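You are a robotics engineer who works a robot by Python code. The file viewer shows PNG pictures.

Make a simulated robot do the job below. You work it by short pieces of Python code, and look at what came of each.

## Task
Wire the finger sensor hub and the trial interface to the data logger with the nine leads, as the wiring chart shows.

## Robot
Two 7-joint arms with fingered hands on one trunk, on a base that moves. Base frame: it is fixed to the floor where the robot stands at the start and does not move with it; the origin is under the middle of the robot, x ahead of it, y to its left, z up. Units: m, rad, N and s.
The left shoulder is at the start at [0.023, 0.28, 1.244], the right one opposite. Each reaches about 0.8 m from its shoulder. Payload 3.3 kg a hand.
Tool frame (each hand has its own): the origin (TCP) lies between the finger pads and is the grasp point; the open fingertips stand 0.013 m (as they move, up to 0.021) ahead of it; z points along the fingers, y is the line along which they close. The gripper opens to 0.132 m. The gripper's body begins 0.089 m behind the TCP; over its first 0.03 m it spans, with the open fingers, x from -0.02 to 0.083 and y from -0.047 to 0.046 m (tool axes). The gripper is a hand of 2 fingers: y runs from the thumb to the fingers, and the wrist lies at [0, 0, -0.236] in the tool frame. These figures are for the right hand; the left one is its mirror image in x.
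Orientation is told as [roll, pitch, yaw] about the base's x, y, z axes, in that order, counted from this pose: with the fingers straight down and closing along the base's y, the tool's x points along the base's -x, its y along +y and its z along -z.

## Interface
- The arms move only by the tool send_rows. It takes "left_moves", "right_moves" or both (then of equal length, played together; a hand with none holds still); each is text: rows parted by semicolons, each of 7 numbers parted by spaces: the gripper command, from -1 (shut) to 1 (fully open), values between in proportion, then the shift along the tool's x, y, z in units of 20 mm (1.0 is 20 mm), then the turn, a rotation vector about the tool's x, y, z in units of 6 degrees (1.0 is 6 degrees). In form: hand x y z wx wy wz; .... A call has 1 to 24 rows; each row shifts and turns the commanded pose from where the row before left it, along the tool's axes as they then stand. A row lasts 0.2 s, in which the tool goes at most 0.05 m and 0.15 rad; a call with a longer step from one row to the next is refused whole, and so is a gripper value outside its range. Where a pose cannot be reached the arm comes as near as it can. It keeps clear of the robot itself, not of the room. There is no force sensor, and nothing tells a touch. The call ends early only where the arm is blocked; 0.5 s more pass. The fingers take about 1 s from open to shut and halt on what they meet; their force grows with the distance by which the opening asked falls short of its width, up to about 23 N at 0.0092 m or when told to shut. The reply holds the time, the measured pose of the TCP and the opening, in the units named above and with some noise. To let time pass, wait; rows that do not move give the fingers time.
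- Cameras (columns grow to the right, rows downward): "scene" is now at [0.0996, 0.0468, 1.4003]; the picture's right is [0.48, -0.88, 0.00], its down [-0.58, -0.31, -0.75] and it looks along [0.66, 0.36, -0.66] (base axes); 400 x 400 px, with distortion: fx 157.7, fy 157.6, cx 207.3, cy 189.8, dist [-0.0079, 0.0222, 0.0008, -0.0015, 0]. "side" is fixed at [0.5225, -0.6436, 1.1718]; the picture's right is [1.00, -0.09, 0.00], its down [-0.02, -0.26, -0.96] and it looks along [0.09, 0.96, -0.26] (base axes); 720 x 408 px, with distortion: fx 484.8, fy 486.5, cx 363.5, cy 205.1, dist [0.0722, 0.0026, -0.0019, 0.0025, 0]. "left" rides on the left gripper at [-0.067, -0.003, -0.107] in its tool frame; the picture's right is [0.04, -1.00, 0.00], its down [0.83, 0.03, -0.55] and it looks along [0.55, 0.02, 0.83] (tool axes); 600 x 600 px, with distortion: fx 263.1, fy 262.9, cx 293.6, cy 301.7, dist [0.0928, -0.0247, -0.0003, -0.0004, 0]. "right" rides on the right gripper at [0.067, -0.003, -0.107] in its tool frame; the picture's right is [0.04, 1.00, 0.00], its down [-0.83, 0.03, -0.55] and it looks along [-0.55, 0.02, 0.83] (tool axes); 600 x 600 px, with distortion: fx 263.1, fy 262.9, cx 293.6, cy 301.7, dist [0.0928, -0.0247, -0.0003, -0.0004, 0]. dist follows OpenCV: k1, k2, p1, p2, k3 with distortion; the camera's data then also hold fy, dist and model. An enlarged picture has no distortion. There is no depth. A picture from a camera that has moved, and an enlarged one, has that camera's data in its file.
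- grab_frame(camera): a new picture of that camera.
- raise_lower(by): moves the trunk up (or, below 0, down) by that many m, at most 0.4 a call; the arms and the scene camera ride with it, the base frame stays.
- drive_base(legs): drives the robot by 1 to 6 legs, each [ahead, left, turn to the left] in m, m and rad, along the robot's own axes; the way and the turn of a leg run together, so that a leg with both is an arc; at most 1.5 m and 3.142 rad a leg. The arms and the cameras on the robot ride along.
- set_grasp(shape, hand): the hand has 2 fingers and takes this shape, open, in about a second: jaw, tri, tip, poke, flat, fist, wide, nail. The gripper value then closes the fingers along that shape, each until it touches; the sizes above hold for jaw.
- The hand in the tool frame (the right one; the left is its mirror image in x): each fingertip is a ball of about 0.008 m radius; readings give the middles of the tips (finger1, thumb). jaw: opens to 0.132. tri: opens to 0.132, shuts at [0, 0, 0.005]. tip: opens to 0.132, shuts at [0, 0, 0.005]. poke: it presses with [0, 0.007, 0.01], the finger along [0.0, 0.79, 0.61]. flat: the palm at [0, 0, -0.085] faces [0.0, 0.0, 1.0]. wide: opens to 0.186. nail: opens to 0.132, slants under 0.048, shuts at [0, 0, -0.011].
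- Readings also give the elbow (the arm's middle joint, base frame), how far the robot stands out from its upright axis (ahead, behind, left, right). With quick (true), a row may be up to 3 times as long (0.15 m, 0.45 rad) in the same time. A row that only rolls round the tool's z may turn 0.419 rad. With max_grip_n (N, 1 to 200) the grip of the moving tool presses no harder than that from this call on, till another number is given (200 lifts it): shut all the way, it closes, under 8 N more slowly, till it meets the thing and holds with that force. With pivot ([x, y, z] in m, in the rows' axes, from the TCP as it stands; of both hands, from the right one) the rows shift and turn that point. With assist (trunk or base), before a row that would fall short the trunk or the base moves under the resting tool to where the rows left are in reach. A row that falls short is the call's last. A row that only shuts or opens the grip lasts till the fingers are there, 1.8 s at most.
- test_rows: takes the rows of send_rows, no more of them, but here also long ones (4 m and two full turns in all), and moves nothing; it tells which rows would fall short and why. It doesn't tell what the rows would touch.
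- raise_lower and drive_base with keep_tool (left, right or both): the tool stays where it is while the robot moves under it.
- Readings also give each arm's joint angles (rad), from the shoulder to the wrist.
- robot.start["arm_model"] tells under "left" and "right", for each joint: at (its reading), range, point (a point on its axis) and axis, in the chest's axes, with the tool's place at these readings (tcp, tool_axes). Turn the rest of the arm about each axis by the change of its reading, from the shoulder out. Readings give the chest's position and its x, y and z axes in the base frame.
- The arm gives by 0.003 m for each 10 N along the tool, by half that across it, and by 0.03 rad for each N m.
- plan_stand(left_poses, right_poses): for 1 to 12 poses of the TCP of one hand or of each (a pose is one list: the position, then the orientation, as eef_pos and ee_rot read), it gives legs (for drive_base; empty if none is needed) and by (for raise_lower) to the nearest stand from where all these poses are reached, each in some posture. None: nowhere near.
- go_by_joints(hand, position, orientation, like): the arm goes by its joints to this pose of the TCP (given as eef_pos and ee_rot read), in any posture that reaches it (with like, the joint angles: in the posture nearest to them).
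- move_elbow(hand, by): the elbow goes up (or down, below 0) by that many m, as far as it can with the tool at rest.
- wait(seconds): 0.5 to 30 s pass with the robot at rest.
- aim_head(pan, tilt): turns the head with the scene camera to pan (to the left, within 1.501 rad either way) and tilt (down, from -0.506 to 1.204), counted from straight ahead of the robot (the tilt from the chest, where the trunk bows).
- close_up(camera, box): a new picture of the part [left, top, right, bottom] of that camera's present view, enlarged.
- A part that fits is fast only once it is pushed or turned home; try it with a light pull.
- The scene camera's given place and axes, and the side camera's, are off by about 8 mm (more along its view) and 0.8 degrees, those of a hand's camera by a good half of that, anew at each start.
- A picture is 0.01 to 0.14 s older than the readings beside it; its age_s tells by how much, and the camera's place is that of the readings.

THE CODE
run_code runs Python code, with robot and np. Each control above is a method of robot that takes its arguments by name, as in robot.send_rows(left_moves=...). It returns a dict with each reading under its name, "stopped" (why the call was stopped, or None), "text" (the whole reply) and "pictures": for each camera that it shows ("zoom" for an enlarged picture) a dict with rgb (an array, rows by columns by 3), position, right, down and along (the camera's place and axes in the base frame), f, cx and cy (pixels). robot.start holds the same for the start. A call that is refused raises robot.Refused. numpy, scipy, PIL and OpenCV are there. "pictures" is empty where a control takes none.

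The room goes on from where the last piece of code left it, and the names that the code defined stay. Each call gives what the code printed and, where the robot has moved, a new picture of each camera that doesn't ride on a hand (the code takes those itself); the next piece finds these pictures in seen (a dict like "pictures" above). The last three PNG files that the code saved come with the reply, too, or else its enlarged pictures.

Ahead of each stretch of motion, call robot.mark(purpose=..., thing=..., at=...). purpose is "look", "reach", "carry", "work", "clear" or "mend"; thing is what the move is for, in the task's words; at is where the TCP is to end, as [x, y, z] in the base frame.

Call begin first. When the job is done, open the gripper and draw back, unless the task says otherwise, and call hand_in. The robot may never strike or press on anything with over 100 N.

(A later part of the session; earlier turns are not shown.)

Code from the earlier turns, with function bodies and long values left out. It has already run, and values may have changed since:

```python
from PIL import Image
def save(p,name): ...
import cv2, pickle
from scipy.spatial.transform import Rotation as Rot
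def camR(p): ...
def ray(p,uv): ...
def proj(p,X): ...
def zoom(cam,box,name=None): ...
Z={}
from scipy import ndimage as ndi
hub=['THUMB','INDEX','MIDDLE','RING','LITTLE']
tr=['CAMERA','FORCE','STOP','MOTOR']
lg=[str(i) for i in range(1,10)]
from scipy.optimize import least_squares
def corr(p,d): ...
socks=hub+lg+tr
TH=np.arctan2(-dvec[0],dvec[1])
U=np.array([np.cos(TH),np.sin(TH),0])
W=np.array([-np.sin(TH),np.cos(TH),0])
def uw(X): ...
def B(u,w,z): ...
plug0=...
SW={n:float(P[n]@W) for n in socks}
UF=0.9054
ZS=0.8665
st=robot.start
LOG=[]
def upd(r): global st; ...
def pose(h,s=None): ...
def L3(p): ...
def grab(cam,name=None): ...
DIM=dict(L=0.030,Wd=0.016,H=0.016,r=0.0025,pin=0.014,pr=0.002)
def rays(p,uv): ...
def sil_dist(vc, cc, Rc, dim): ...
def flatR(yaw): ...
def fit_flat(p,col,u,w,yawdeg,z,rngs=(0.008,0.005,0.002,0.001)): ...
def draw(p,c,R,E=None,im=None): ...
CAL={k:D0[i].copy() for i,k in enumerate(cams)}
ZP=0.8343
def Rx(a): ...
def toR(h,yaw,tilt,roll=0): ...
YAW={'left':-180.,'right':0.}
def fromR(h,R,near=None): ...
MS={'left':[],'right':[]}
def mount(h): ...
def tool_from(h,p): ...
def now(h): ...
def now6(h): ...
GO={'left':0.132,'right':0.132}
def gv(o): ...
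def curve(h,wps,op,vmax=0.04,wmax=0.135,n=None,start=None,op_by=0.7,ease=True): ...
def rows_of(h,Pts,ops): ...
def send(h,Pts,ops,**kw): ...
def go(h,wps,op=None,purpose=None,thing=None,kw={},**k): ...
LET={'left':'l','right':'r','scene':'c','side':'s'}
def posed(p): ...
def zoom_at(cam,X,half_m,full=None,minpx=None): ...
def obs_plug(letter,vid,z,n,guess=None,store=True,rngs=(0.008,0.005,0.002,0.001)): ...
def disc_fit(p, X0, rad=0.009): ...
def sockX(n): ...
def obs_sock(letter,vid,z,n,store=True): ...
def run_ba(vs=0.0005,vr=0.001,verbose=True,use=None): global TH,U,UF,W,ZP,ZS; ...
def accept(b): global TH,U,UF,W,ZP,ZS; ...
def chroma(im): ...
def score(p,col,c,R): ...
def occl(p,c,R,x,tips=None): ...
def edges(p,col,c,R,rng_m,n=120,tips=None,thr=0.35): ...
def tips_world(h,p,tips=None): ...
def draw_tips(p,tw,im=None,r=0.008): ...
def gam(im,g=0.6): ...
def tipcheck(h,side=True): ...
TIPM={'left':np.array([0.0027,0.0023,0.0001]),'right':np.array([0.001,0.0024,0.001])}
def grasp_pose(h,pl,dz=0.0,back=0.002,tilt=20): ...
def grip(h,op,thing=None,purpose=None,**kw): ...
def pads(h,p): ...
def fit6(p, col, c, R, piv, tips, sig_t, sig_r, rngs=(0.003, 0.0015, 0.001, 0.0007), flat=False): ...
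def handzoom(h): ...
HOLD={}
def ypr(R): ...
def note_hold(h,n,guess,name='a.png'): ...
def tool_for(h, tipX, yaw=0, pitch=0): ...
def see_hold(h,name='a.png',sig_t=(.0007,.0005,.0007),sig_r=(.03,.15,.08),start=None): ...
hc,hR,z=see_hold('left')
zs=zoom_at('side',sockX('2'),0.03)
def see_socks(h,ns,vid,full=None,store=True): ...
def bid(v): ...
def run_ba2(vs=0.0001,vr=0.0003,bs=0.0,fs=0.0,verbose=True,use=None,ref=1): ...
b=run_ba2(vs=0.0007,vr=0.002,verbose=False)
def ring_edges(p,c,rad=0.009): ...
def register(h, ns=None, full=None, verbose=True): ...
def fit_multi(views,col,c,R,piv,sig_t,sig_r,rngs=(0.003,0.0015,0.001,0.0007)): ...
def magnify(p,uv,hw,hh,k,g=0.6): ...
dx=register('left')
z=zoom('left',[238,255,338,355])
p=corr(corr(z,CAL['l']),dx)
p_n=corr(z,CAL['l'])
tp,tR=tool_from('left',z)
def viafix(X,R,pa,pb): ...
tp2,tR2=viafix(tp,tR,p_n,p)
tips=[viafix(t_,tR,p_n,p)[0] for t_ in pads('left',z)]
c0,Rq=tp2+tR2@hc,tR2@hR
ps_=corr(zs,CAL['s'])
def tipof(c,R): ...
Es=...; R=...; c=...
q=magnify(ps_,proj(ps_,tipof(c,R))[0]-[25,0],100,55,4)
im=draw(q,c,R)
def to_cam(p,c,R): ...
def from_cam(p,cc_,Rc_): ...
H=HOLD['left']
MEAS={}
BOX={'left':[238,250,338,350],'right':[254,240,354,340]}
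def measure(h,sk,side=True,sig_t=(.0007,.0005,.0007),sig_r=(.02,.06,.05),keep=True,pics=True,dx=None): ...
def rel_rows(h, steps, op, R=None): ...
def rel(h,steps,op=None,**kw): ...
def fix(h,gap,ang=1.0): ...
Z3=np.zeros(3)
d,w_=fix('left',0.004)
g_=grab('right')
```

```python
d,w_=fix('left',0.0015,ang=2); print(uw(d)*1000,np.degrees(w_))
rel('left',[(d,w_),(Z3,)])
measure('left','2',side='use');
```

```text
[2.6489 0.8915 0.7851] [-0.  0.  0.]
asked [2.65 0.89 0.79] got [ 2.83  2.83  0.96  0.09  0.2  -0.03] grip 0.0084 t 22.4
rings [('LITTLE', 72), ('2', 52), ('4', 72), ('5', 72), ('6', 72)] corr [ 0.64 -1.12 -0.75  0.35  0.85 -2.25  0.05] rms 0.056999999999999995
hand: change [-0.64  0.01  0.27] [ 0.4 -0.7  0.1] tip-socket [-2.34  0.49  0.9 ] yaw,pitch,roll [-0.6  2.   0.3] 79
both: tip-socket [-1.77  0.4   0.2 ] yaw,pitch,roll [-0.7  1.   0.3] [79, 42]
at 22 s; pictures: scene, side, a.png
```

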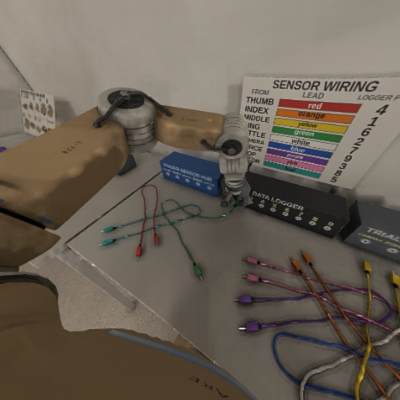

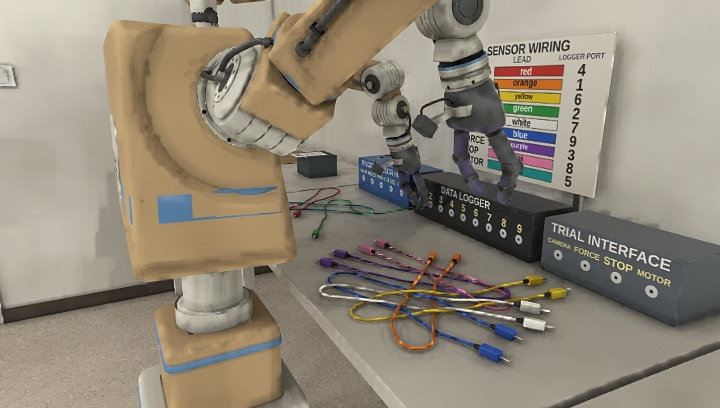

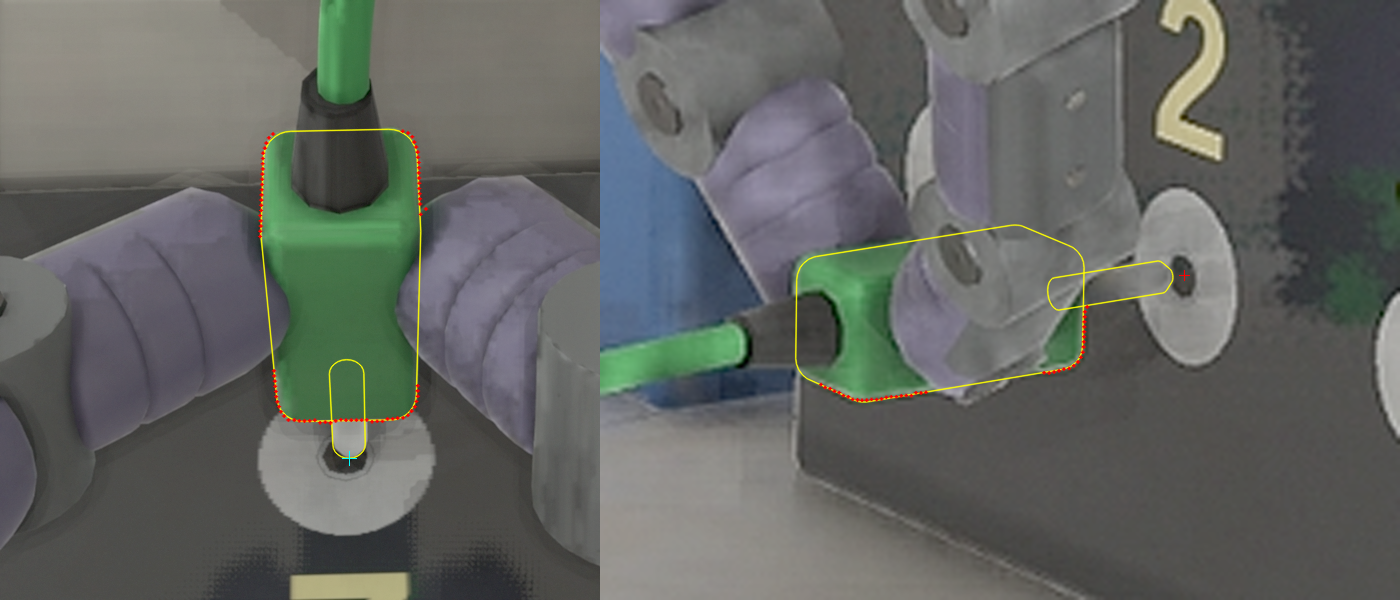

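```python
d,_=fix('left',0.0); lat=d-(d@U)*U; depth=d@U+DIM['pin']+0.0015
robot.mark(purpose='work',thing='green lead',at=L3(now('left')[0]+depth*U))
rel('left',[(0.7*lat+U*depth*0.2,),(U*depth*0.25,),(U*depth*0.3,),(U*depth*0.25,),(Z3,)])
print(st['text'][:200])
measure('left','2',side='use',sig_t=(.002,.001,.001),sig_r=(.03,.1,.08));
```

```text
asked [16.82 -0.58  0.27] got [13.03 -1.42  1.48 -0.2  -0.74  0.14] grip 0.01 t 23.7
clock: 23.7
left_eef_pos: [0.7692, 0.4819, 0.8691]
left_ee_rot: [0.003, 0.334, -2.758]
left_grip_width: 0.01
left_shape: jaw
left_fingertips: [[0.0006, 0.0119, 0.0053], [-0.0002, -0.0116, 0.0032]]
lef
rings [('LITTLE', 72), ('2', 36), ('4', 72), ('5', 72)] corr [ 1.32 -1.82 -0.24  0.25  1.41 -0.9   0.05] rms 0.045
hand: change [-2.1  -0.17  0.94] [1.2 0.9 0.8] tip-socket [8.99 0.   0.95] yaw,pitch,roll [-0.1 -0.6  1.7] 83
both: tip-socket [9.19 0.02 0.86] yaw,pitch,roll [-0.1 -0.5  1.9] [83, 28]
at 24 s; pictures: scene, side, a.png
```

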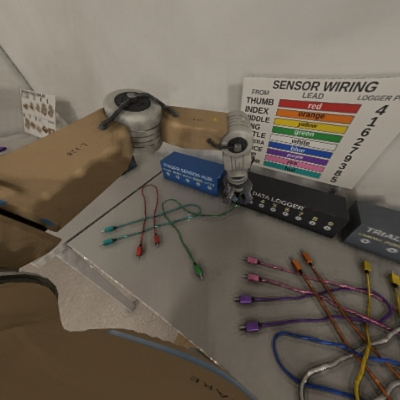

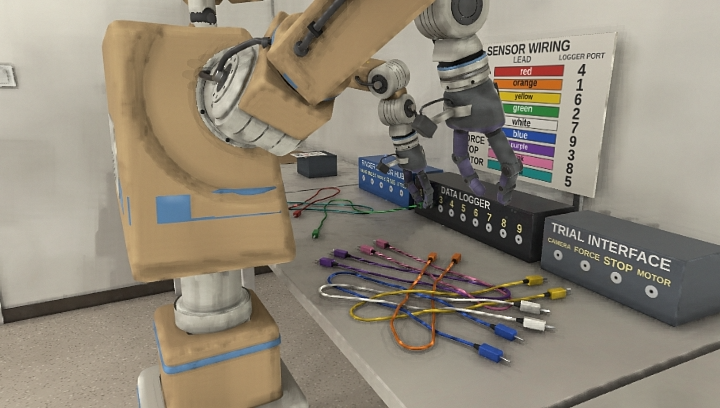

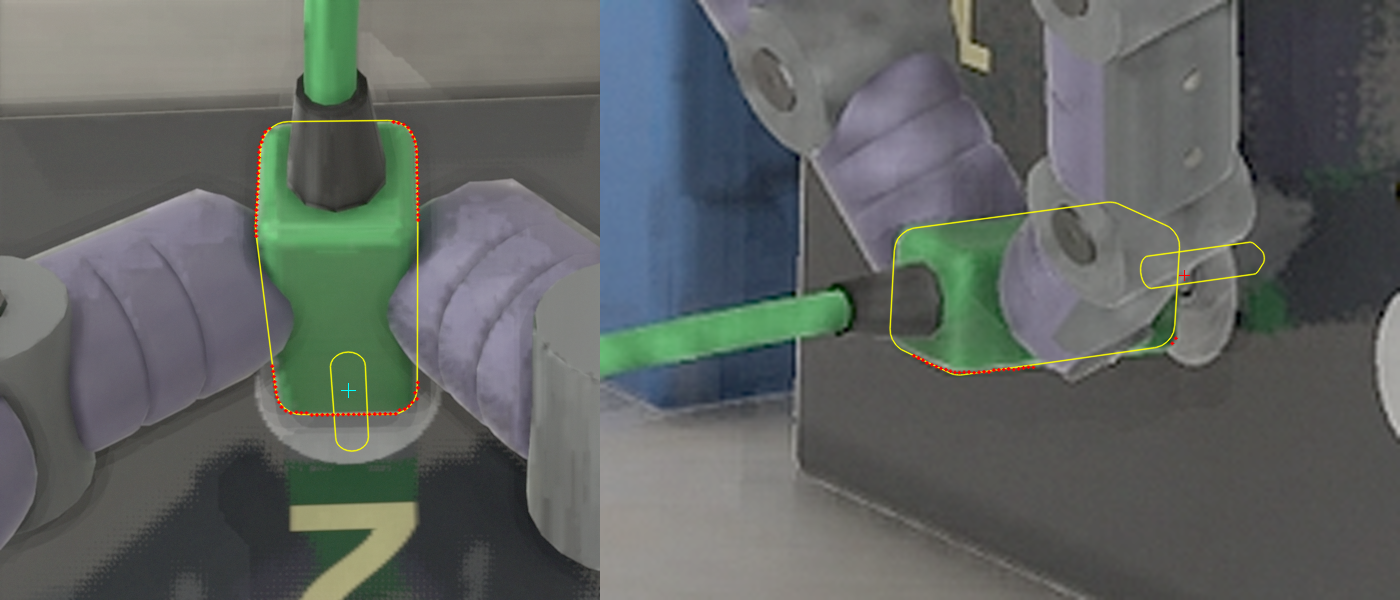

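```python
robot.mark(purpose='work',thing='green lead',at=L3(now('left')[0]+0.004*U))
rel('left',[(U*0.002+[0,0,-0.0004],),(U*0.002,),(Z3,)])
print(st['left_fingertips'])
measure('left','2',side='use',sig_t=(.002,.001,.001),sig_r=(.03,.1,.08));
```

```text
asked [ 4.  -0.  -0.4] got [ 3.58 -0.78 -2.19 -0.   -0.09 -0.02] grip 0.0101 t 24.4
[[0.0, 0.013, 0.004], [-0.0002, -0.0116, 0.0032]]
rings [('LITTLE', 72), ('4', 72), ('5', 72)] corr [ 1.98 -0.8  -0.52 -0.5   2.45 -0.62  0.05] rms 0.045
hand: change [-0.45 -0.03  0.56] [-0.1 -1.4  0.2] tip-socket [12.89  0.01  1.  ] yaw,pitch,roll [0.1 0.9 1.8] 84
both: tip-socket [13.3   0.05  0.93] yaw,pitch,roll [0.2 1.5 2.1] [84, 23]
at 24 s; pictures: scene, side, a.png
```

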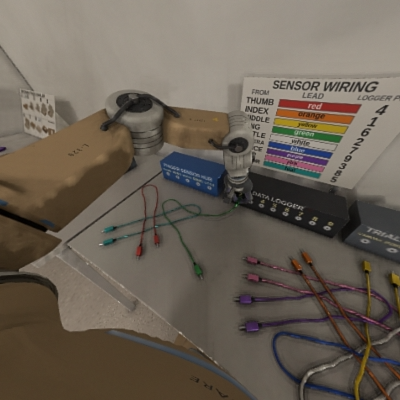

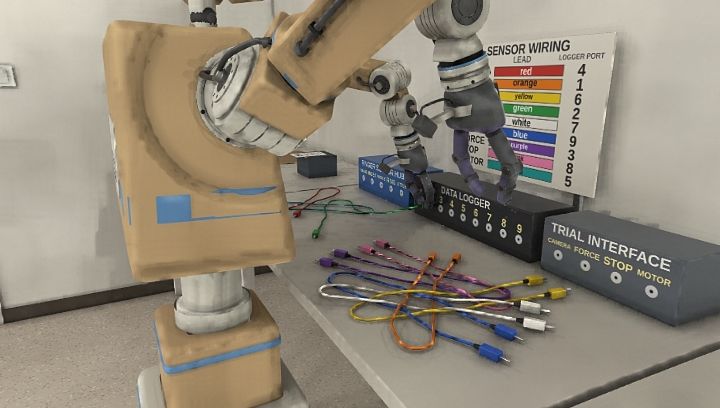

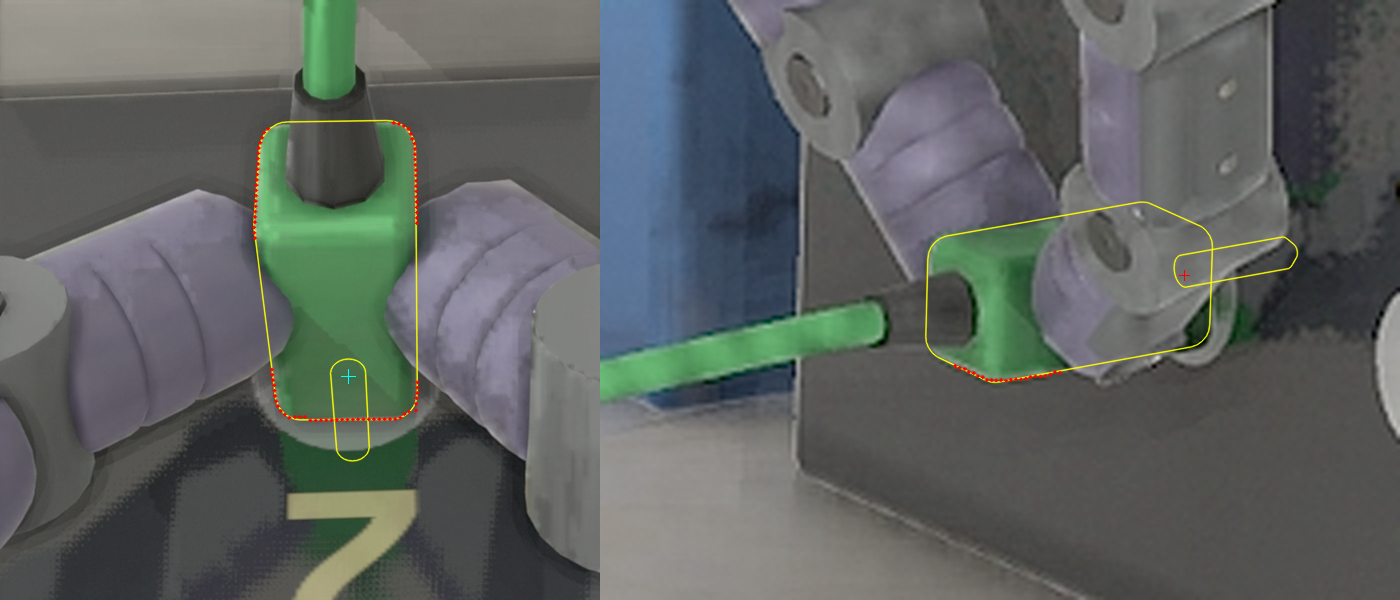

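```python
rel('left',[(U*0.0025,),(Z3,)])
print(st['left_fingertips'])
measure('left','2',side='use',sig_t=(.002,.001,.001),sig_r=(.03,.1,.08));
```

```text
asked [ 2.5 -0.   0. ] got [ 0.09  0.44  0.14 -0.06 -0.13  0.12] grip 0.01 t 24.9
[[0.0, 0.013, 0.004], [-0.0002, -0.0116, 0.0032]]
rings [('LITTLE', 72), ('4', 72), ('5', 72)] corr [ 1.39 -0.74  0.08 -0.35  2.42 -0.58  0.05] rms 0.045
hand: change [-0.77  0.18  0.39] [-0.2  0.2 -0. ] tip-socket [13.03  0.02  0.97] yaw,pitch,roll [0.2 1.2 2. ] 83
both: tip-socket [13.31  0.05  0.84] yaw,pitch,roll [0.2 1.3 2.3] [83, 24]
at 25 s; pictures: scene, side, a.png
```

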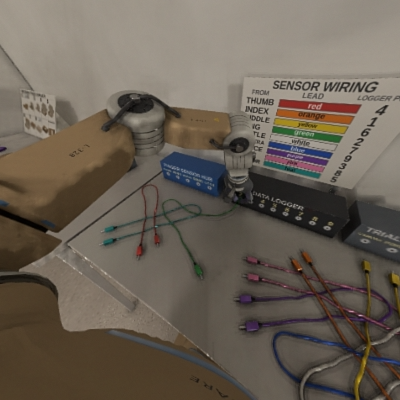

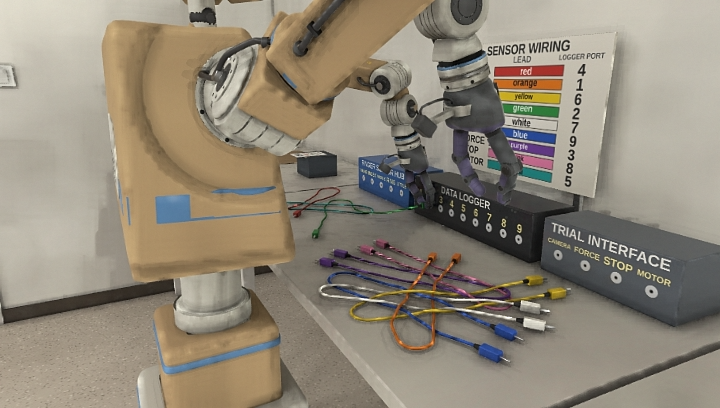

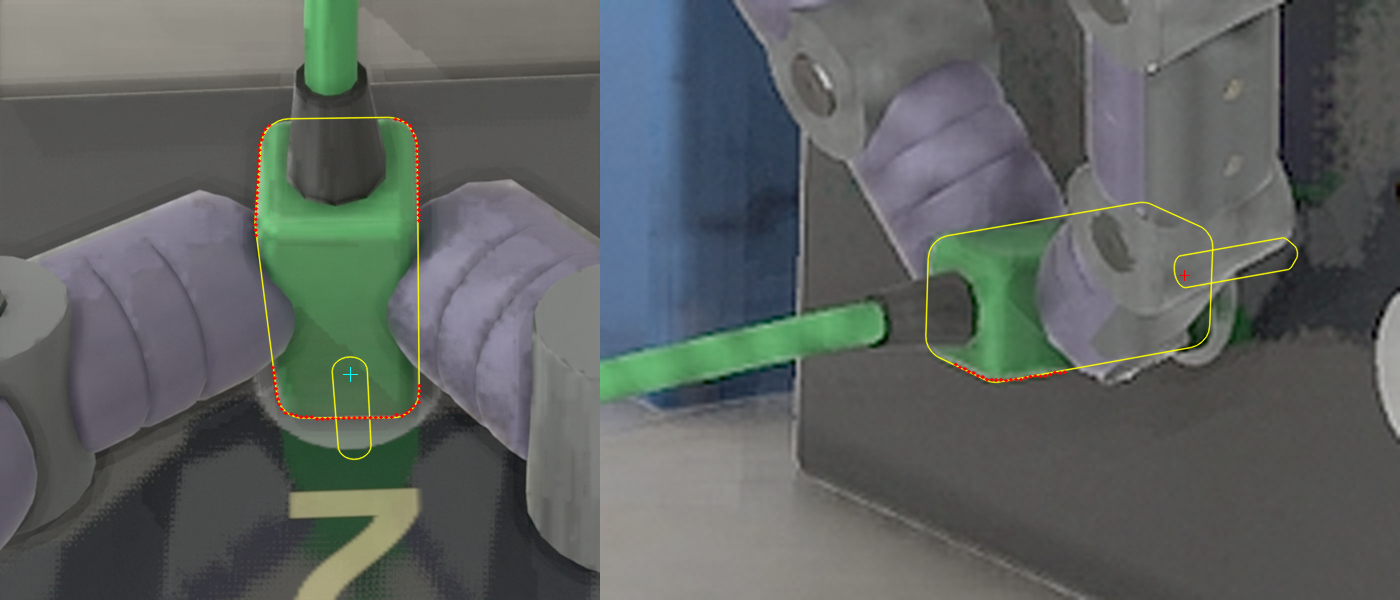

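```python
robot.mark(purpose='work',thing='green lead',at=L3(now('left')[0]-0.002*U))
rel('left',[(-U*0.005,),(-U*0.004,),(Z3,)])
print(st['left_fingertips'])
measure('left','2',side='use',sig_t=(.002,.001,.001),sig_r=(.03,.1,.08));
```

```text
asked [-9. -0.  0.] got [-0.44 -0.74  0.4   0.22  0.65 -0.1 ] grip 0.0099 t 25.6
[[0.0, 0.013, 0.004], [-0.0002, -0.0116, 0.0032]]
rings [('LITTLE', 72), ('4', 72), ('5', 72)] corr [ 2.13 -1.34 -0.21  0.71  1.97  0.02  0.04] rms 0.045
hand: change [0.66 0.08 0.25] [-0.2  1.  -0.2] tip-socket [12.85  0.05  0.94] yaw,pitch,roll [0.2 0.9 2. ] 82
both: tip-socket [13.25  0.08  0.84] yaw,pitch,roll [0.3 1.4 2.3] [82, 23]
at 26 s; pictures: scene, side, a.png
```

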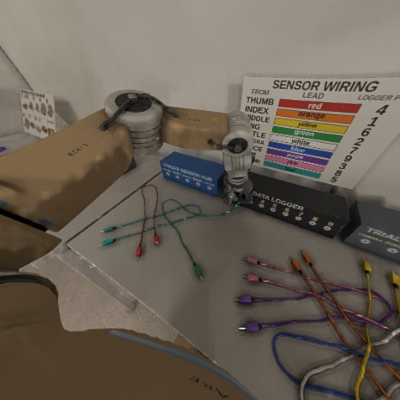

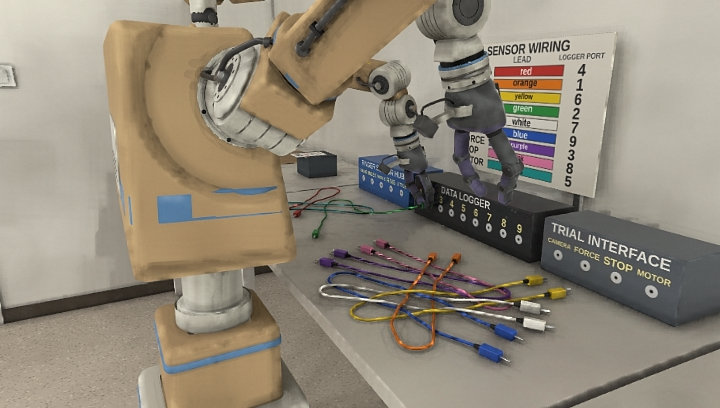

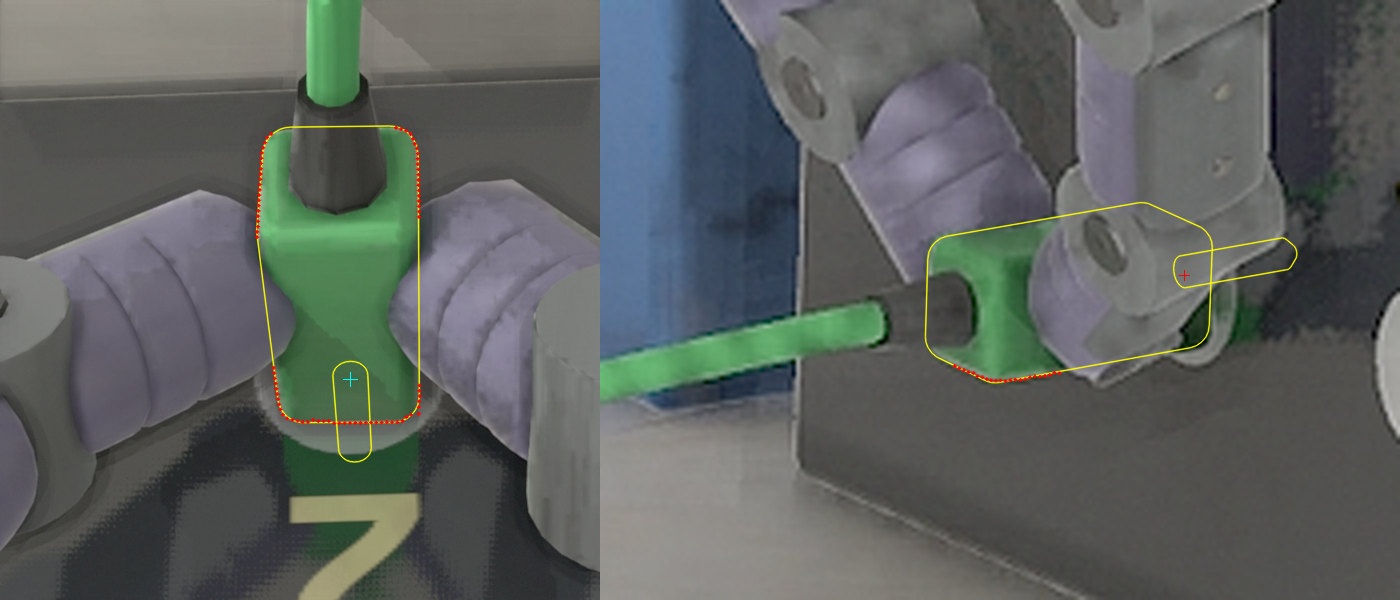

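```python
oldL=np.array([-4.0062,1.0653,-7.5138,0.5425,1.9198,2.3185])*1e-3
def tool_cam(h,cal=None):
    mp,mR=mount(h); d=CAL[h[0]] if cal is None else cal
    return mp+mR@d[:3],mR@Rot.from_rotvec(d[3:]).as_matrix()
a,Ra=tool_cam('left',oldL); PADC={'left':Ra.T@(np.array([0.0027,0.0016,0.0001])-a)}
oldR=np.array([-2.1224,0.0687,5.346,2.9878,9.5161,-0.0737])*1e-3
a,Ra=tool_cam('right',oldR); PADC['right']=Ra.T@(np.array([0.0008,0.0020,0.0015])-a)
def set_tipm():
    for h in PADC: a,Ra=tool_cam(h); TIPM[h]=a+Ra@PADC[h]
set_tipm(); print(TIPM)
ZGR={'left':0.8348,'right':0.8348}
def grasp_pose(h,pl,dz=0.0,back=0.0025,tilt=20):
    u,w,y=pl[:3]; R=toR(h,y,tilt); gp=B(u,w,0)-back*flatR(np.radians(y))[:,0]
    a=np.r_[uw(gp-R@TIPM[h]),y,tilt,0]; a[2]=ZGR[h]+dz; return a
CMD={}
def seen_pose(h):
    p1,R1=now(h); p2,R2=pose(h); return (p1+p2)/2,Rot.from_matrix([R1,R2]).mean().as_matrix()
def reset_cmd(h): CMD[h]=seen_pose(h)
def blend(h,k=0.3):
    p,R=seen_pose(h); cp,cR=CMD[h]; e=Rot.from_matrix(R@cR.T).as_rotvec()
    if np.linalg.norm(p-cp)>0.006 or np.linalg.norm(e)>0.03: print('!! pose far from command',uw(p-cp)*1000,np.degrees(e)); k=1
    CMD[h]=(cp+k*(p-cp),Rot.from_rotvec(k*e).as_matrix()@cR); return uw(p-cp)*1000
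def cmd6(h):
    p,R=CMD[h]; y,t,r_=fromR(h,R); YAW[h]=y; return np.r_[uw(p),y,t,r_]
def advance(h,rows):
    p,R=CMD[h]
    for row in rows:
        v=np.array(row.split(),float); p=p+R@v[1:4]*0.02; R=R@Rot.from_rotvec(v[4:]*np.radians(6)).as_matrix()
    CMD[h]=(p,R); GO[h]=(v[0]+1)/2*0.132
def play(h,rows,free=True,**kw):
    for i in range(0,len(rows),24):
        part=rows[i:i+24]; r=upd(robot.send_rows(**{h+'_moves':'; '.join(part)},**kw)); advance(h,part)
        if r.get('stopped'): reset_cmd(h); print(r['text'][:300]); return r
    e=blend(h) if free else uw(seen_pose(h)[0]-CMD[h][0])*1000
    print(h,len(rows),'rows t',st['clock'],'cmd',cmd6(h).round(4),'seen-cmd',e.round(1),'grip',st[h+'_grip_width'],'q',st[h+'_joint angles']); return r
def zrow(op): return '%.4f 0 0 0 0 0 0'%gv(op)
def path_rows(h,wps,op=None,start=None,**k):
    Pts,ops=curve(h,wps,op,start=cmd6(h) if start is None else start,**k); return rows_of(h,Pts,ops),Pts
def test(h,Pts):
    idx=np.unique(np.linspace(0,len(Pts)-1,min(len(Pts),25)).round().astype(int))
    r=robot.test_rows(**{h+'_moves':'; '.join(rows_of(h,Pts[idx],[GO[h]]*len(idx)))}); ok='every row is in reach' in r['text']
    if not ok: print(r['text'])
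    return ok
def reg_scene(full=None):
    # corrected scene camera, registered on the sockets it sees
    full=full or grab('scene'); p0=corr(full,CAL['c']); data=[]
    for grp in (hub,lg[:5],lg[4:],tr):
        z=zoom_at('scene',np.mean([sockX(n) for n in grp],0),0.13,full)
        if z is None: continue
        p=corr(z,CAL['c'])
        for n in grp:
            r=disc_fit(p,sockX(n))
            if r and r[2]>=45 and 0.0085<r[1]<0.0095 and np.linalg.norm(r[0]-sockX(n))<0.007:
                v=(r[0]-p['position'])@camR(p); data.append((n,v/np.linalg.norm(v)))
    def f(x):
        p=corr(p0,x); out=[]
        for n,v in data:
            q=(sockX(n)-p['position'])@camR(p); out+=list(np.cross(q,v)/0.0003)
        return np.r_[out,x/([.002]*3+[.004]*3)]
    s_=least_squares(f,np.zeros(6),x_scale=0.001,loss='soft_l1'); print('scene reg',len(data),(s_.x*1000).round(1)); return s_.x,full
def find_plug(cam,n,guess=None,dx=None,full=None,rngs=(0.008,0.005,0.002,0.0012),half=0.035):
    g_=guess or plug0[n]; z=zoom_at(cam,B(g_[0],g_[1],ZP),half,full)
    if z is None: print(n,'not in view of',cam); return None
    p=corr(z,CAL[LET[cam]]); p=p if dx is None else corr(p,dx)
    u,w,y,E,e=fit_flat(p,n[0],*g_,ZP,rngs); im=draw(p,B(u,w,ZP),flatR(np.radians(y)),E,gam(p['rgb'],0.8))
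    print(cam,n,np.round([u,w,y],4),'moved',np.round((np.array([u,w,y])-g_)*[1000,1000,1],1),len(E),round(e*1000,2))
    return (u,w,y),im,len(E),e
def sheet(ims,name='a.png',hgt=400):
    Image.fromarray(np.hstack([cv2.resize(i,(int(i.shape[1]*hgt/i.shape[0]),hgt),interpolation=cv2.INTER_AREA) for i in ims])).save(name)
dxs,fs_=reg_scene()
res_=[find_plug('scene',n,dx=dxs,full=fs_) for n in ['G1','R1','R2']]
sheet([r_[1] for r_ in res_])
```

```text
{'left': array([ 0.0009, -0.0004,  0.0015]), 'right': array([-0.0001,  0.0018,  0.0027])}
scene reg 12 [ 0.6  0.7 -0.2 -0.2 -1.7  1. ]
scene G1 [   0.615     0.1693 -121.1424] moved [ 0.3 -0.2  0.1] 113 0.03
scene R1 [   0.5766    0.3607 -141.9746] moved [0.1 0.3 0.3] 112 0.18
scene R2 [   0.6328    0.3409 -129.8947] moved [ 0.1  0.1 -0.1] 112 0.04
at 26 s; pictures: a.png
```

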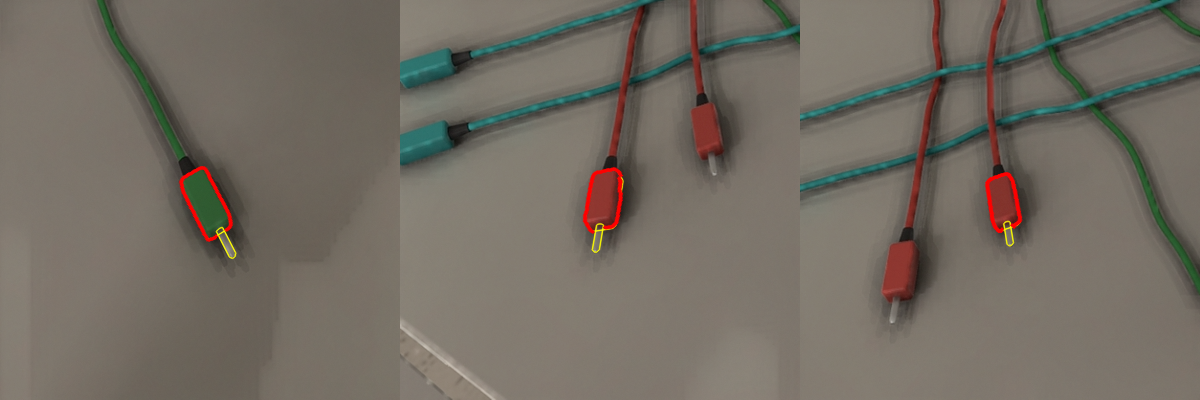

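```python
plug0['G1']=res_[0][0]
OPEN=0.027
def release(h,thing):
    robot.mark(purpose='clear',thing=thing,at=L3(now(h)[0]+[0,0,0.03]))
    r=upd(robot.send_rows(**{h+'_moves':zrow(OPEN)+'; '+zrow(OPEN)})); GO[h]=OPEN
    print('released',st[h+'_grip_width'],'t',st['clock'])
release('left','green lead'); reset_cmd('left')
dx=register('left'); f_=grab('left'); pn=corr(f_,CAL['l']); tp,tR=viafix(*tool_from('left',f_),pn,corr(pn,dx)); print('reg-seen',uw(tp-CMD['left'][0])*1000)
CMD['left']=((tp+CMD['left'][0])/2,CMD['left'][1])
save(zoom('left',BOX['left']),'b.png')
def reach_wps(h,t,zc=0.895,up=True):
    a=cmd6(h); w=[]
    if up: w.append(a+[-0.010,0,0.026,0,0,0])
    m1=a+(t-a)*0.35; m1[2]=zc; m2=a+(t-a)*0.85; m2[2]=zc-0.008; m2[:2]=(a+(t-a)*0.92)[:2]
    return w+[m1,m2,t+[0,0,0.022,0,0,0],t]
t=grasp_pose('left',plug0['G1'])
rows,Pts=path_rows('left',reach_wps('left',t),OPEN,vmax=0.032); print(Pts.round(3)); print(test('left',Pts))
```

```text
released 0.0272 t 26.8
rings [('LITTLE', 72), ('2', 46), ('4', 72), ('5', 72)] corr [-0.    0.76  0.43 -0.9   1.95  0.07  0.05] rms 0.054
reg-seen [-0.0841  0.8065  0.1497]
[[   0.895    0.156    0.868   -0.06    19.524   -0.305]
 [   0.891    0.156    0.885   -0.06    19.524   -0.305]
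 [   0.87     0.156    0.894   -4.232   19.54    -0.294]
 [   0.855    0.157    0.895  -11.756   19.57    -0.275]
 [   0.841    0.158    0.895  -19.28    19.6     -0.256]
 [   0.828    0.159    0.895  -26.804   19.629   -0.237]
 [   0.814    0.16     0.895  -34.329   19.659   -0.218]
 [   0.799    0.162    0.895  -41.853   19.688   -0.199]
 [   0.781    0.163    0.895  -49.377   19.718   -0.181]
 [   0.76     0.164    0.895  -56.901   19.747   -0.162]
 [   0.738    0.165    0.894  -64.425   19.777   -0.143]
 [   0.716    0.167    0.893  -71.949   19.807   -0.124]
 [   0.695    0.168    0.892  -79.474   19.836   -0.105]
 [   0.674    0.169    0.891  -86.998   19.866   -0.086]
 [   0.655    0.17     0.889  -94.522   19.895   -0.067]
 [   0.64     0.171    0.887 -102.046   19.925   -0.048]
 [   0.63     0.172    0.882 -109.57    19.955   -0.029]
 [   0.621    0.173    0.872 -117.095   19.984   -0.01 ]
 [   0.617    0.173    0.846 -121.142   20.       0.   ]
 [   0.617    0.173    0.835 -121.142   20.       0.   ]]
True
at 27 s; pictures: scene, side, b.png
```

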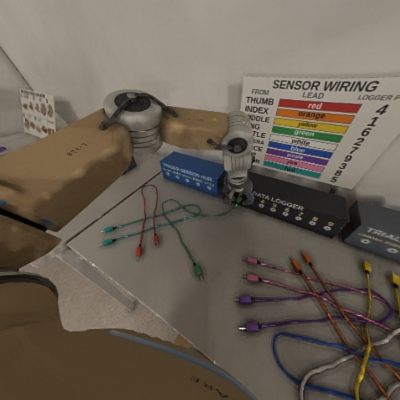

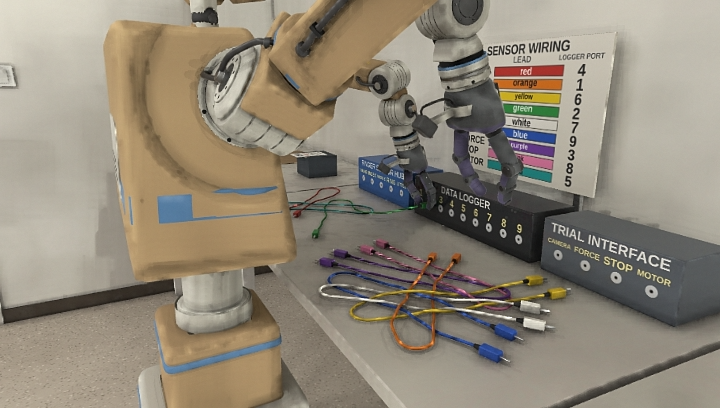

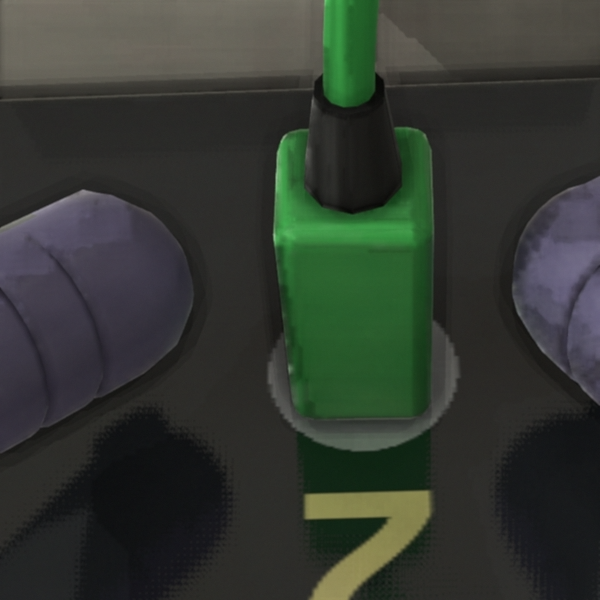

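```python
def seated_check(h,sk,col,dx=None,name=None):
    dx=register(h,verbose=False) if dx is None else dx
    z=zoom_at(h,sockX(sk)-0.014*U,0.024); p=corr(corr(z,CAL[h[0]]),dx); c=sockX(sk)-0.0142*U; R=flatR(0)
    c,R,Es,x=fit_multi([(p,None,0)],col,c,R,c,[.003]*3,[.1,.05,.05])
    print('seated',sk,'centre-socket',(uw(c-sockX(sk))*1000).round(2),'ypr',ypr(R).round(1),len(Es[0]))
    im=draw(p,c,R,Es[0],gam(p['rgb'],0.7))
    if name: Image.fromarray(im).save(name)
    return im
seated_check('left','2','G',dx,'b.png')
robot.mark(purpose='reach',thing='green lead',at=L3(B(*t[:3])))
play('left',rows+[zrow(OPEN)])
def look_pick(h,n,guess=None,name='a.png',rngs=(0.005,0.003,0.0015,0.001)):
    # plug relative to the hand, taking the hand to be at its dead-reckoned pose
    z=zoom(h,[BOX[h][0]-15,BOX[h][1]-30,BOX[h][2]+15,BOX[h][3]]); p=cam_at(h,z); g_=guess or plug0[n]
    u,w,y,E,e=fit_flat(p,n[0],*g_,ZP,rngs); im=draw(p,B(u,w,ZP),flatR(np.radians(y)),E,gam(p['rgb'],0.7))
    t=grasp_pose(h,(u,w,y)); a=cmd6(h); d=flatR(np.radians(y)).T@B(*(t-a)[:3])
    print('plug',np.round([u,w,y],4),'needed shift along,across,up',(d*1000).round(1),'yaw',round(t[3]-a[3],1),len(E),round(e*1000,2))
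    Image.fromarray(im).save(name); return (u,w,y)
def cam_at(h,z):
    a,Ra=tool_cam(h); tp,tR=CMD[h]; q=dict(z); q['position']=tp+tR@a; q['right'],q['down'],q['along']=(tR@Ra).T; return q
pl=look_pick('left','G1')
```

```text
seated 2 centre-socket [-14.47  -0.09   0.39] ypr [-0.   1.2  1.5] 137
left 20 rows t 31.2 cmd [   0.6163    0.1729    0.835  -121.2169   20.0432   -0.0219] seen-cmd [-1.3  0.5  0.8] grip 0.0271 q [1.822, 0.693, -1.946, 2.262, -0.99, 0.164, -0.571]
plug [   0.6168    0.17   -120.8287] needed shift along,across,up [-1.6  1.6 -0.2] yaw 0.4 102 0.06
at 31 s; pictures: scene, side, b.png, a.png
```

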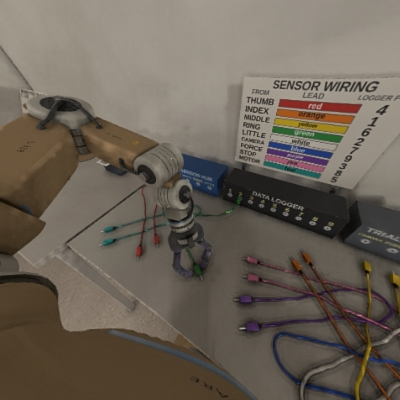

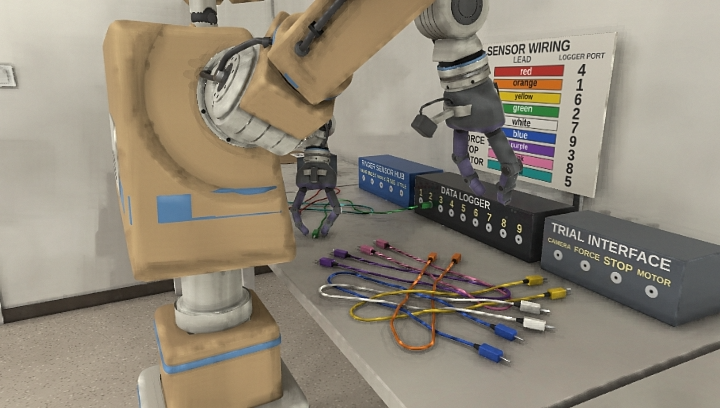

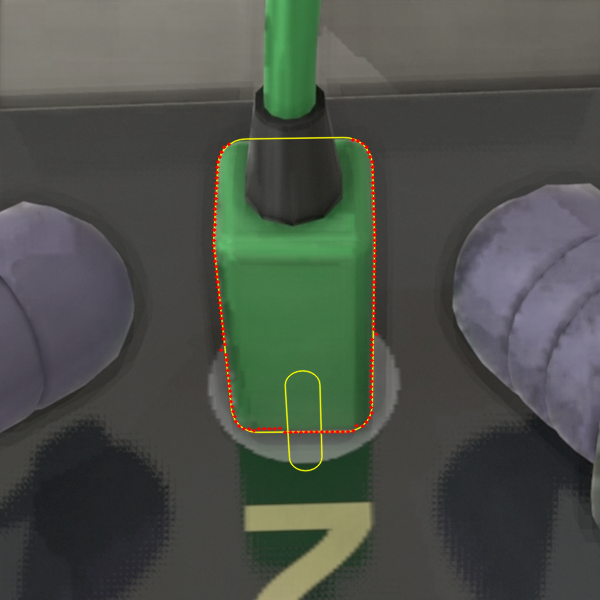

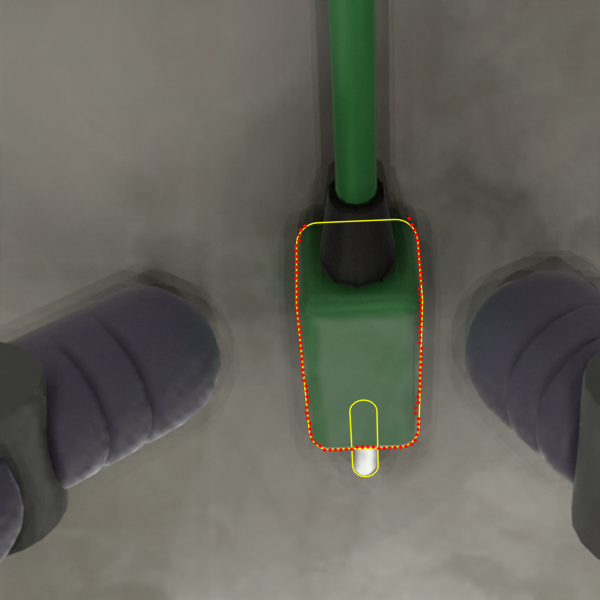

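```python
def look_pick(h,n,guess=None,name='a.png',rngs=(0.005,0.003,0.0015,0.001)):
    z=zoom(h,[BOX[h][0]-15,BOX[h][1]-30,BOX[h][2]+15,BOX[h][3]]); p=cam_at(h,z); g_=guess or plug0[n]
    u,w,y,E,e=fit_flat(p,n[0],*g_,ZP,rngs); c=B(u,w,ZP); R=flatR(np.radians(y))
    c,R,Es,x=fit_multi([(p,None,0)],n[0],c,R,c,[.003,.003,.0012],[.02,.01,.05],rngs=(0.001,0.0007))
    im=draw(p,c,R,Es[0],gam(p['rgb'],0.7)); u,w,zz=uw(c); y=ypr(R)[0]; y+=360*round((g_[2]-y)/360)
    t=grasp_pose(h,(u,w,y)); a=cmd6(h); d=flatR(np.radians(y)).T@B(*(t-a)[:3])
    print('plug',np.round([u,w,y],4),'dz by scale',round((zz-ZP)*1000,2),'pitch,roll',ypr(R)[1:].round(1),'needed shift along,across,up',(d*1000).round(1),'yaw',round(t[3]-a[3],1),len(Es[0]),round(e*1000,2))
    if name: Image.fromarray(im).save(name)
    return (u,w,y,zz)
def close_on(h,n,pl,thing,dz=0.0,name='a.png'):
    t=grasp_pose(h,pl,dz=dz); a=cmd6(h)
    if np.linalg.norm((t-a)[:3])<0.0008 and abs(t[3]-a[3])<1.5: t=a
    robot.mark(purpose='reach',thing=thing,at=L3(B(*t[:3])))
    play(h,rows_of(h,np.array([a,t]),[0.0])+[zrow(0)]*4)
    z=zoom(h,BOX[h]); p=cam_at(h,z); c=B(pl[0],pl[1],pl[3]); R=flatR(np.radians(pl[2])); tp,tR=CMD[h]
    o=max(st[h+'_grip_width'],0.009)/2+0.0075; tips=[tp+tR@(TIPM[h]+np.array([0,s_*o,0])) for s_ in(1,-1)]
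    c,R,Es,x=fit_multi([(p,tips,0)],n[0],c,R,c,[.002,.002,.0004],[.02,.015,.08])
    HOLD[h]=dict(n=n,c=tR.T@(c-tp),R=tR.T@R); HOLD[h]['cc'],HOLD[h]['Rc']=to_cam(p,c,R)
    print('held',n,'ypr',ypr(R).round(1),'dz',round((c[2]-ZP)*1000,2),'pad in plug frame',(R.T@(tp+tR@TIPM[h]-c)*1000).round(1),len(Es[0]))
    Image.fromarray(draw(p,c,R,Es[0],gam(p['rgb'],0.7))).save(name)
pl=look_pick('left','G1',name=None)
close_on('left','G1',pl,'green lead')
```

```text
plug [   0.6166    0.1696 -120.8067] dz by scale -0.32 pitch,roll [0.3 0.3] needed shift along,across,up [-1.2  1.6 -0.2] yaw 0.4 136 0.05
left 5 rows t 32.7 cmd [   0.6185    0.1736    0.8349 -120.7948   20.0291   -0.0234] seen-cmd [0.6 1.6 0.3] grip 0.0104 q [1.82, 0.695, -1.946, 2.253, -0.99, 0.164, -0.571]
held G1 ypr [-120.9    0.7    0.1] dz 0.09 pad in plug frame [-3.4  2.   2.2] 61
at 33 s; pictures: scene, side, a.png
```

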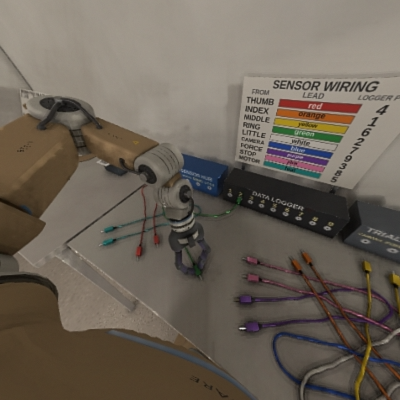

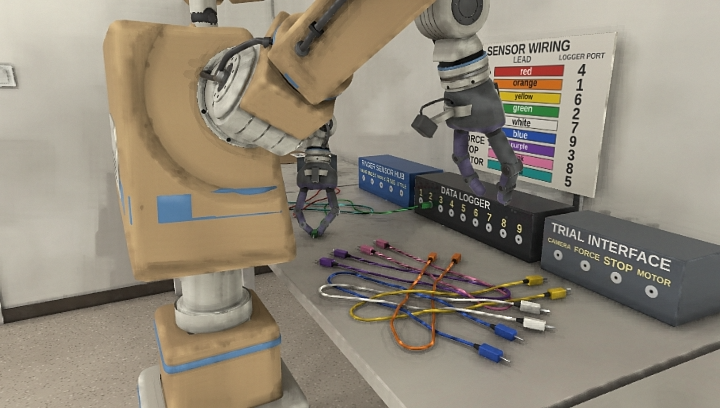

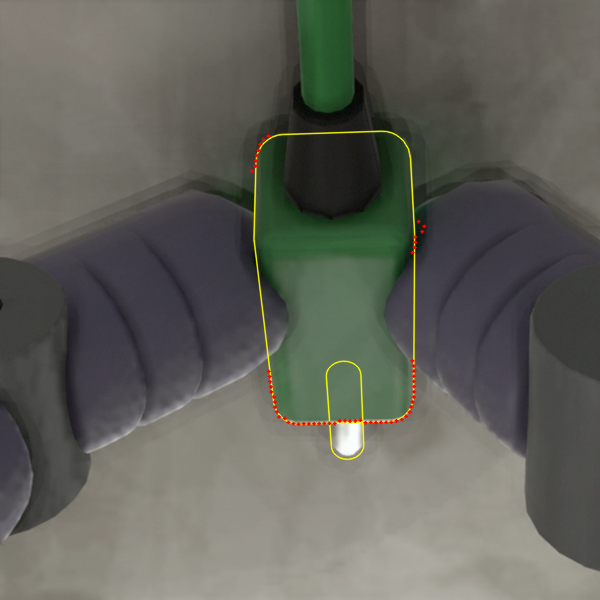

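```python
a,Ra=tool_cam('left',oldL); PADC['left']=Ra.T@(np.array([0.0027,0.0033,0.0001])-a)
a,Ra=tool_cam('right',oldR); PADC['right']=Ra.T@(np.array([0.0008,0.0033,0.0015])-a); set_tipm()
def carry_wps(h,sk,gap=0.006,zc=0.888,mids=None,a=None):
    a=cmd6(h) if a is None else a; pre=tool_for(h,sockX(sk)-gap*U); b_=pre-[0.018,0,0,0,0,0]
    if mids is None:
        m1=a+(b_-a)*0.3; m1[2]=zc; m1[3]=a[3]+(pre[3]-a[3])*0.38
        m2=a+(b_-a)*0.85; m2[2]=zc-0.006; m2[3]=a[3]+(pre[3]-a[3])*0.93; m2[0]=min(m2[0],0.83); m2[1]=a[1]+(pre[1]-a[1])*0.93
        mids=[m1,m2]
    return [a+[0,0,0.022,0,0,0]]+mids+[b_,pre]
def carry(h,sk,thing,vmax=0.028,do=True,**k):
    rows,Pts=path_rows(h,carry_wps(h,sk,**k),0.0,vmax=vmax); ok=test(h,Pts)
    if not(ok and do): print(Pts.round(3)); return ok
    robot.mark(purpose='carry',thing=thing,at=L3(B(*Pts[-1][:3])))
    play(h,rows+[zrow(0)]); return True
if carry('left','RING','green lead'): measure('left','RING',side='use')
```

```text
left 20 rows t 37.0 cmd [ 0.8752  0.3496  0.8675  0.1705 19.3683 -0.1813] seen-cmd [-1.2  1.  -0.4] grip 0.0104 q [1.868, 0.747, -1.948, 1.553, -1.131, -0.052, 0.799]
rings [('THUMB', 61), ('INDEX', 72), ('RING', 67), ('1', 72)] corr [ 1.01 -0.91 -1.28  0.42  1.9  -2.18  0.06] rms 0.063
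hand: change [-0.24  0.48 -0.01] [ 0.6 -1.4  0.5] tip-socket [-8.1   3.03  0.59] yaw,pitch,roll [0.6 1.5 0.5] 82
both: tip-socket [-8.1   3.03  0.59] yaw,pitch,roll [0.6 1.5 0.5] [82, 43]
at 37 s; pictures: scene, side, a.png
```

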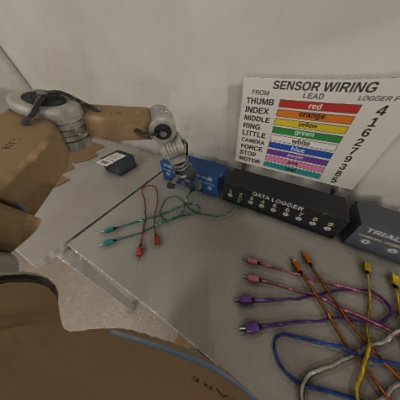

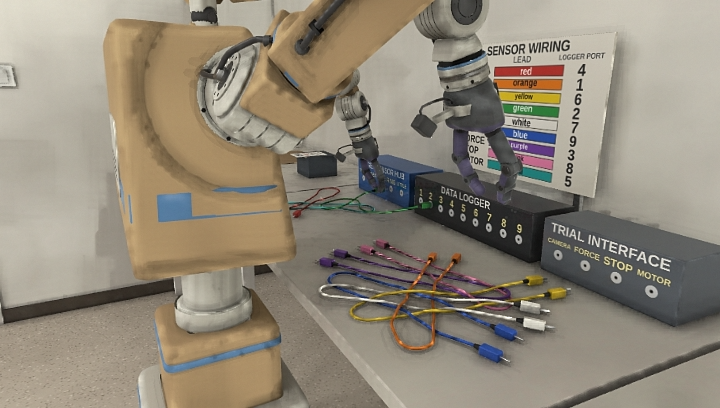

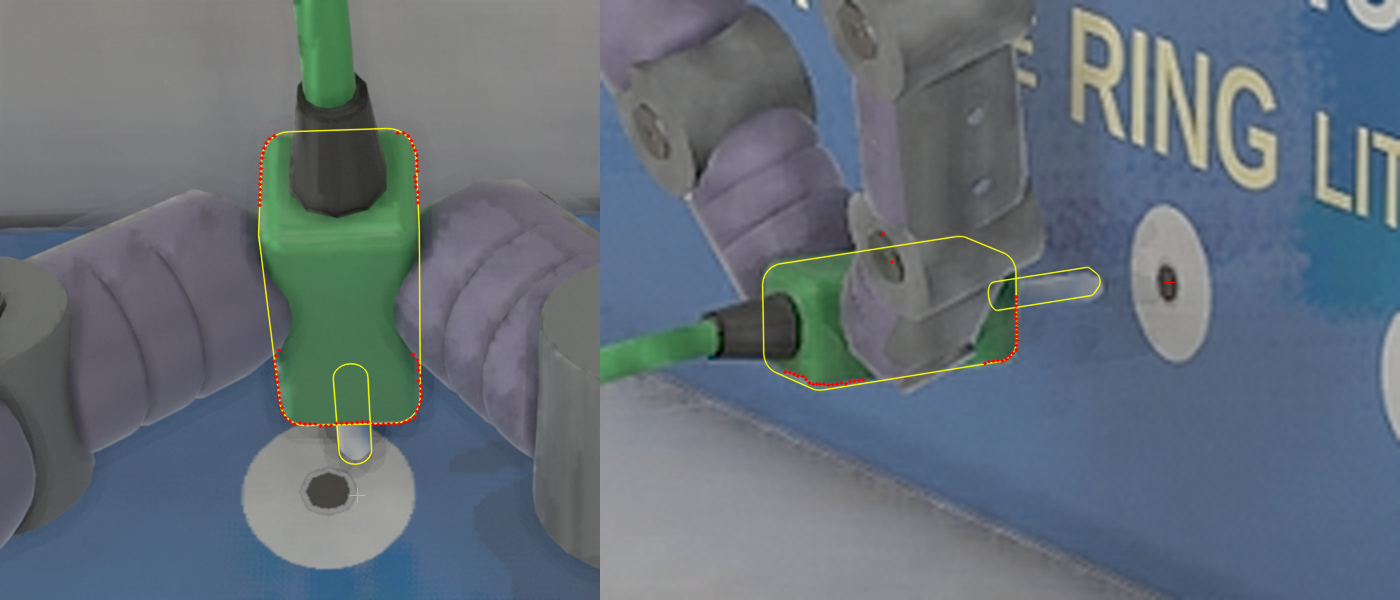

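```python
def relp(h,steps,op=None,free=True,**kw):
    op=GO[h] if op is None else op
    return play(h,rel_rows(h,steps,op,R=CMD[h][1]).split('; '),free=free,**kw)
def align(h,thing,gap=0.0015,ang=2.5,dz=0.0002,**k):
    d,w_=fix(h,gap,ang=ang); d=d+[0,0,dz]; print('align',(uw(d)*1000).round(2),np.degrees(uw(w_)).round(1))
    robot.mark(purpose='carry',thing=thing,at=L3(CMD[h][0]+d))
    n=int(np.ceil(max(np.linalg.norm(w_)/0.1,1)))
    relp(h,[(d/n,w_/n)]*n+[(Z3,)]); return measure(h,MEAS[h]['sk'],**k)
align('left','green lead',side=True);
```

```text
align [ 6.6  -3.03 -0.39] [ 0.  0. -0.]
left 2 rows t 37.7 cmd [ 0.8815  0.3468  0.8676  0.1546 19.4163 -0.1742] seen-cmd [-0.8  0.5  1.5] grip 0.0103 q [1.862, 0.723, -1.946, 1.517, -1.127, -0.042, 0.791]
rings [('INDEX', 72), ('RING', 51), ('1', 72)] corr [ 1.03 -0.71  0.74  0.29  0.63 -1.85  0.06] rms 0.056999999999999995
hand: change [-0.19  0.08  0.03] [ 0.1  0.5 -0. ] tip-socket [-1.08 -0.38  0.56] yaw,pitch,roll [0.5 1.1 0.7] 83
both: tip-socket [-1.08 -0.38  0.56] yaw,pitch,roll [0.5 1.1 0.7] [83, 41]
at 38 s; pictures: scene, side, a.png
```

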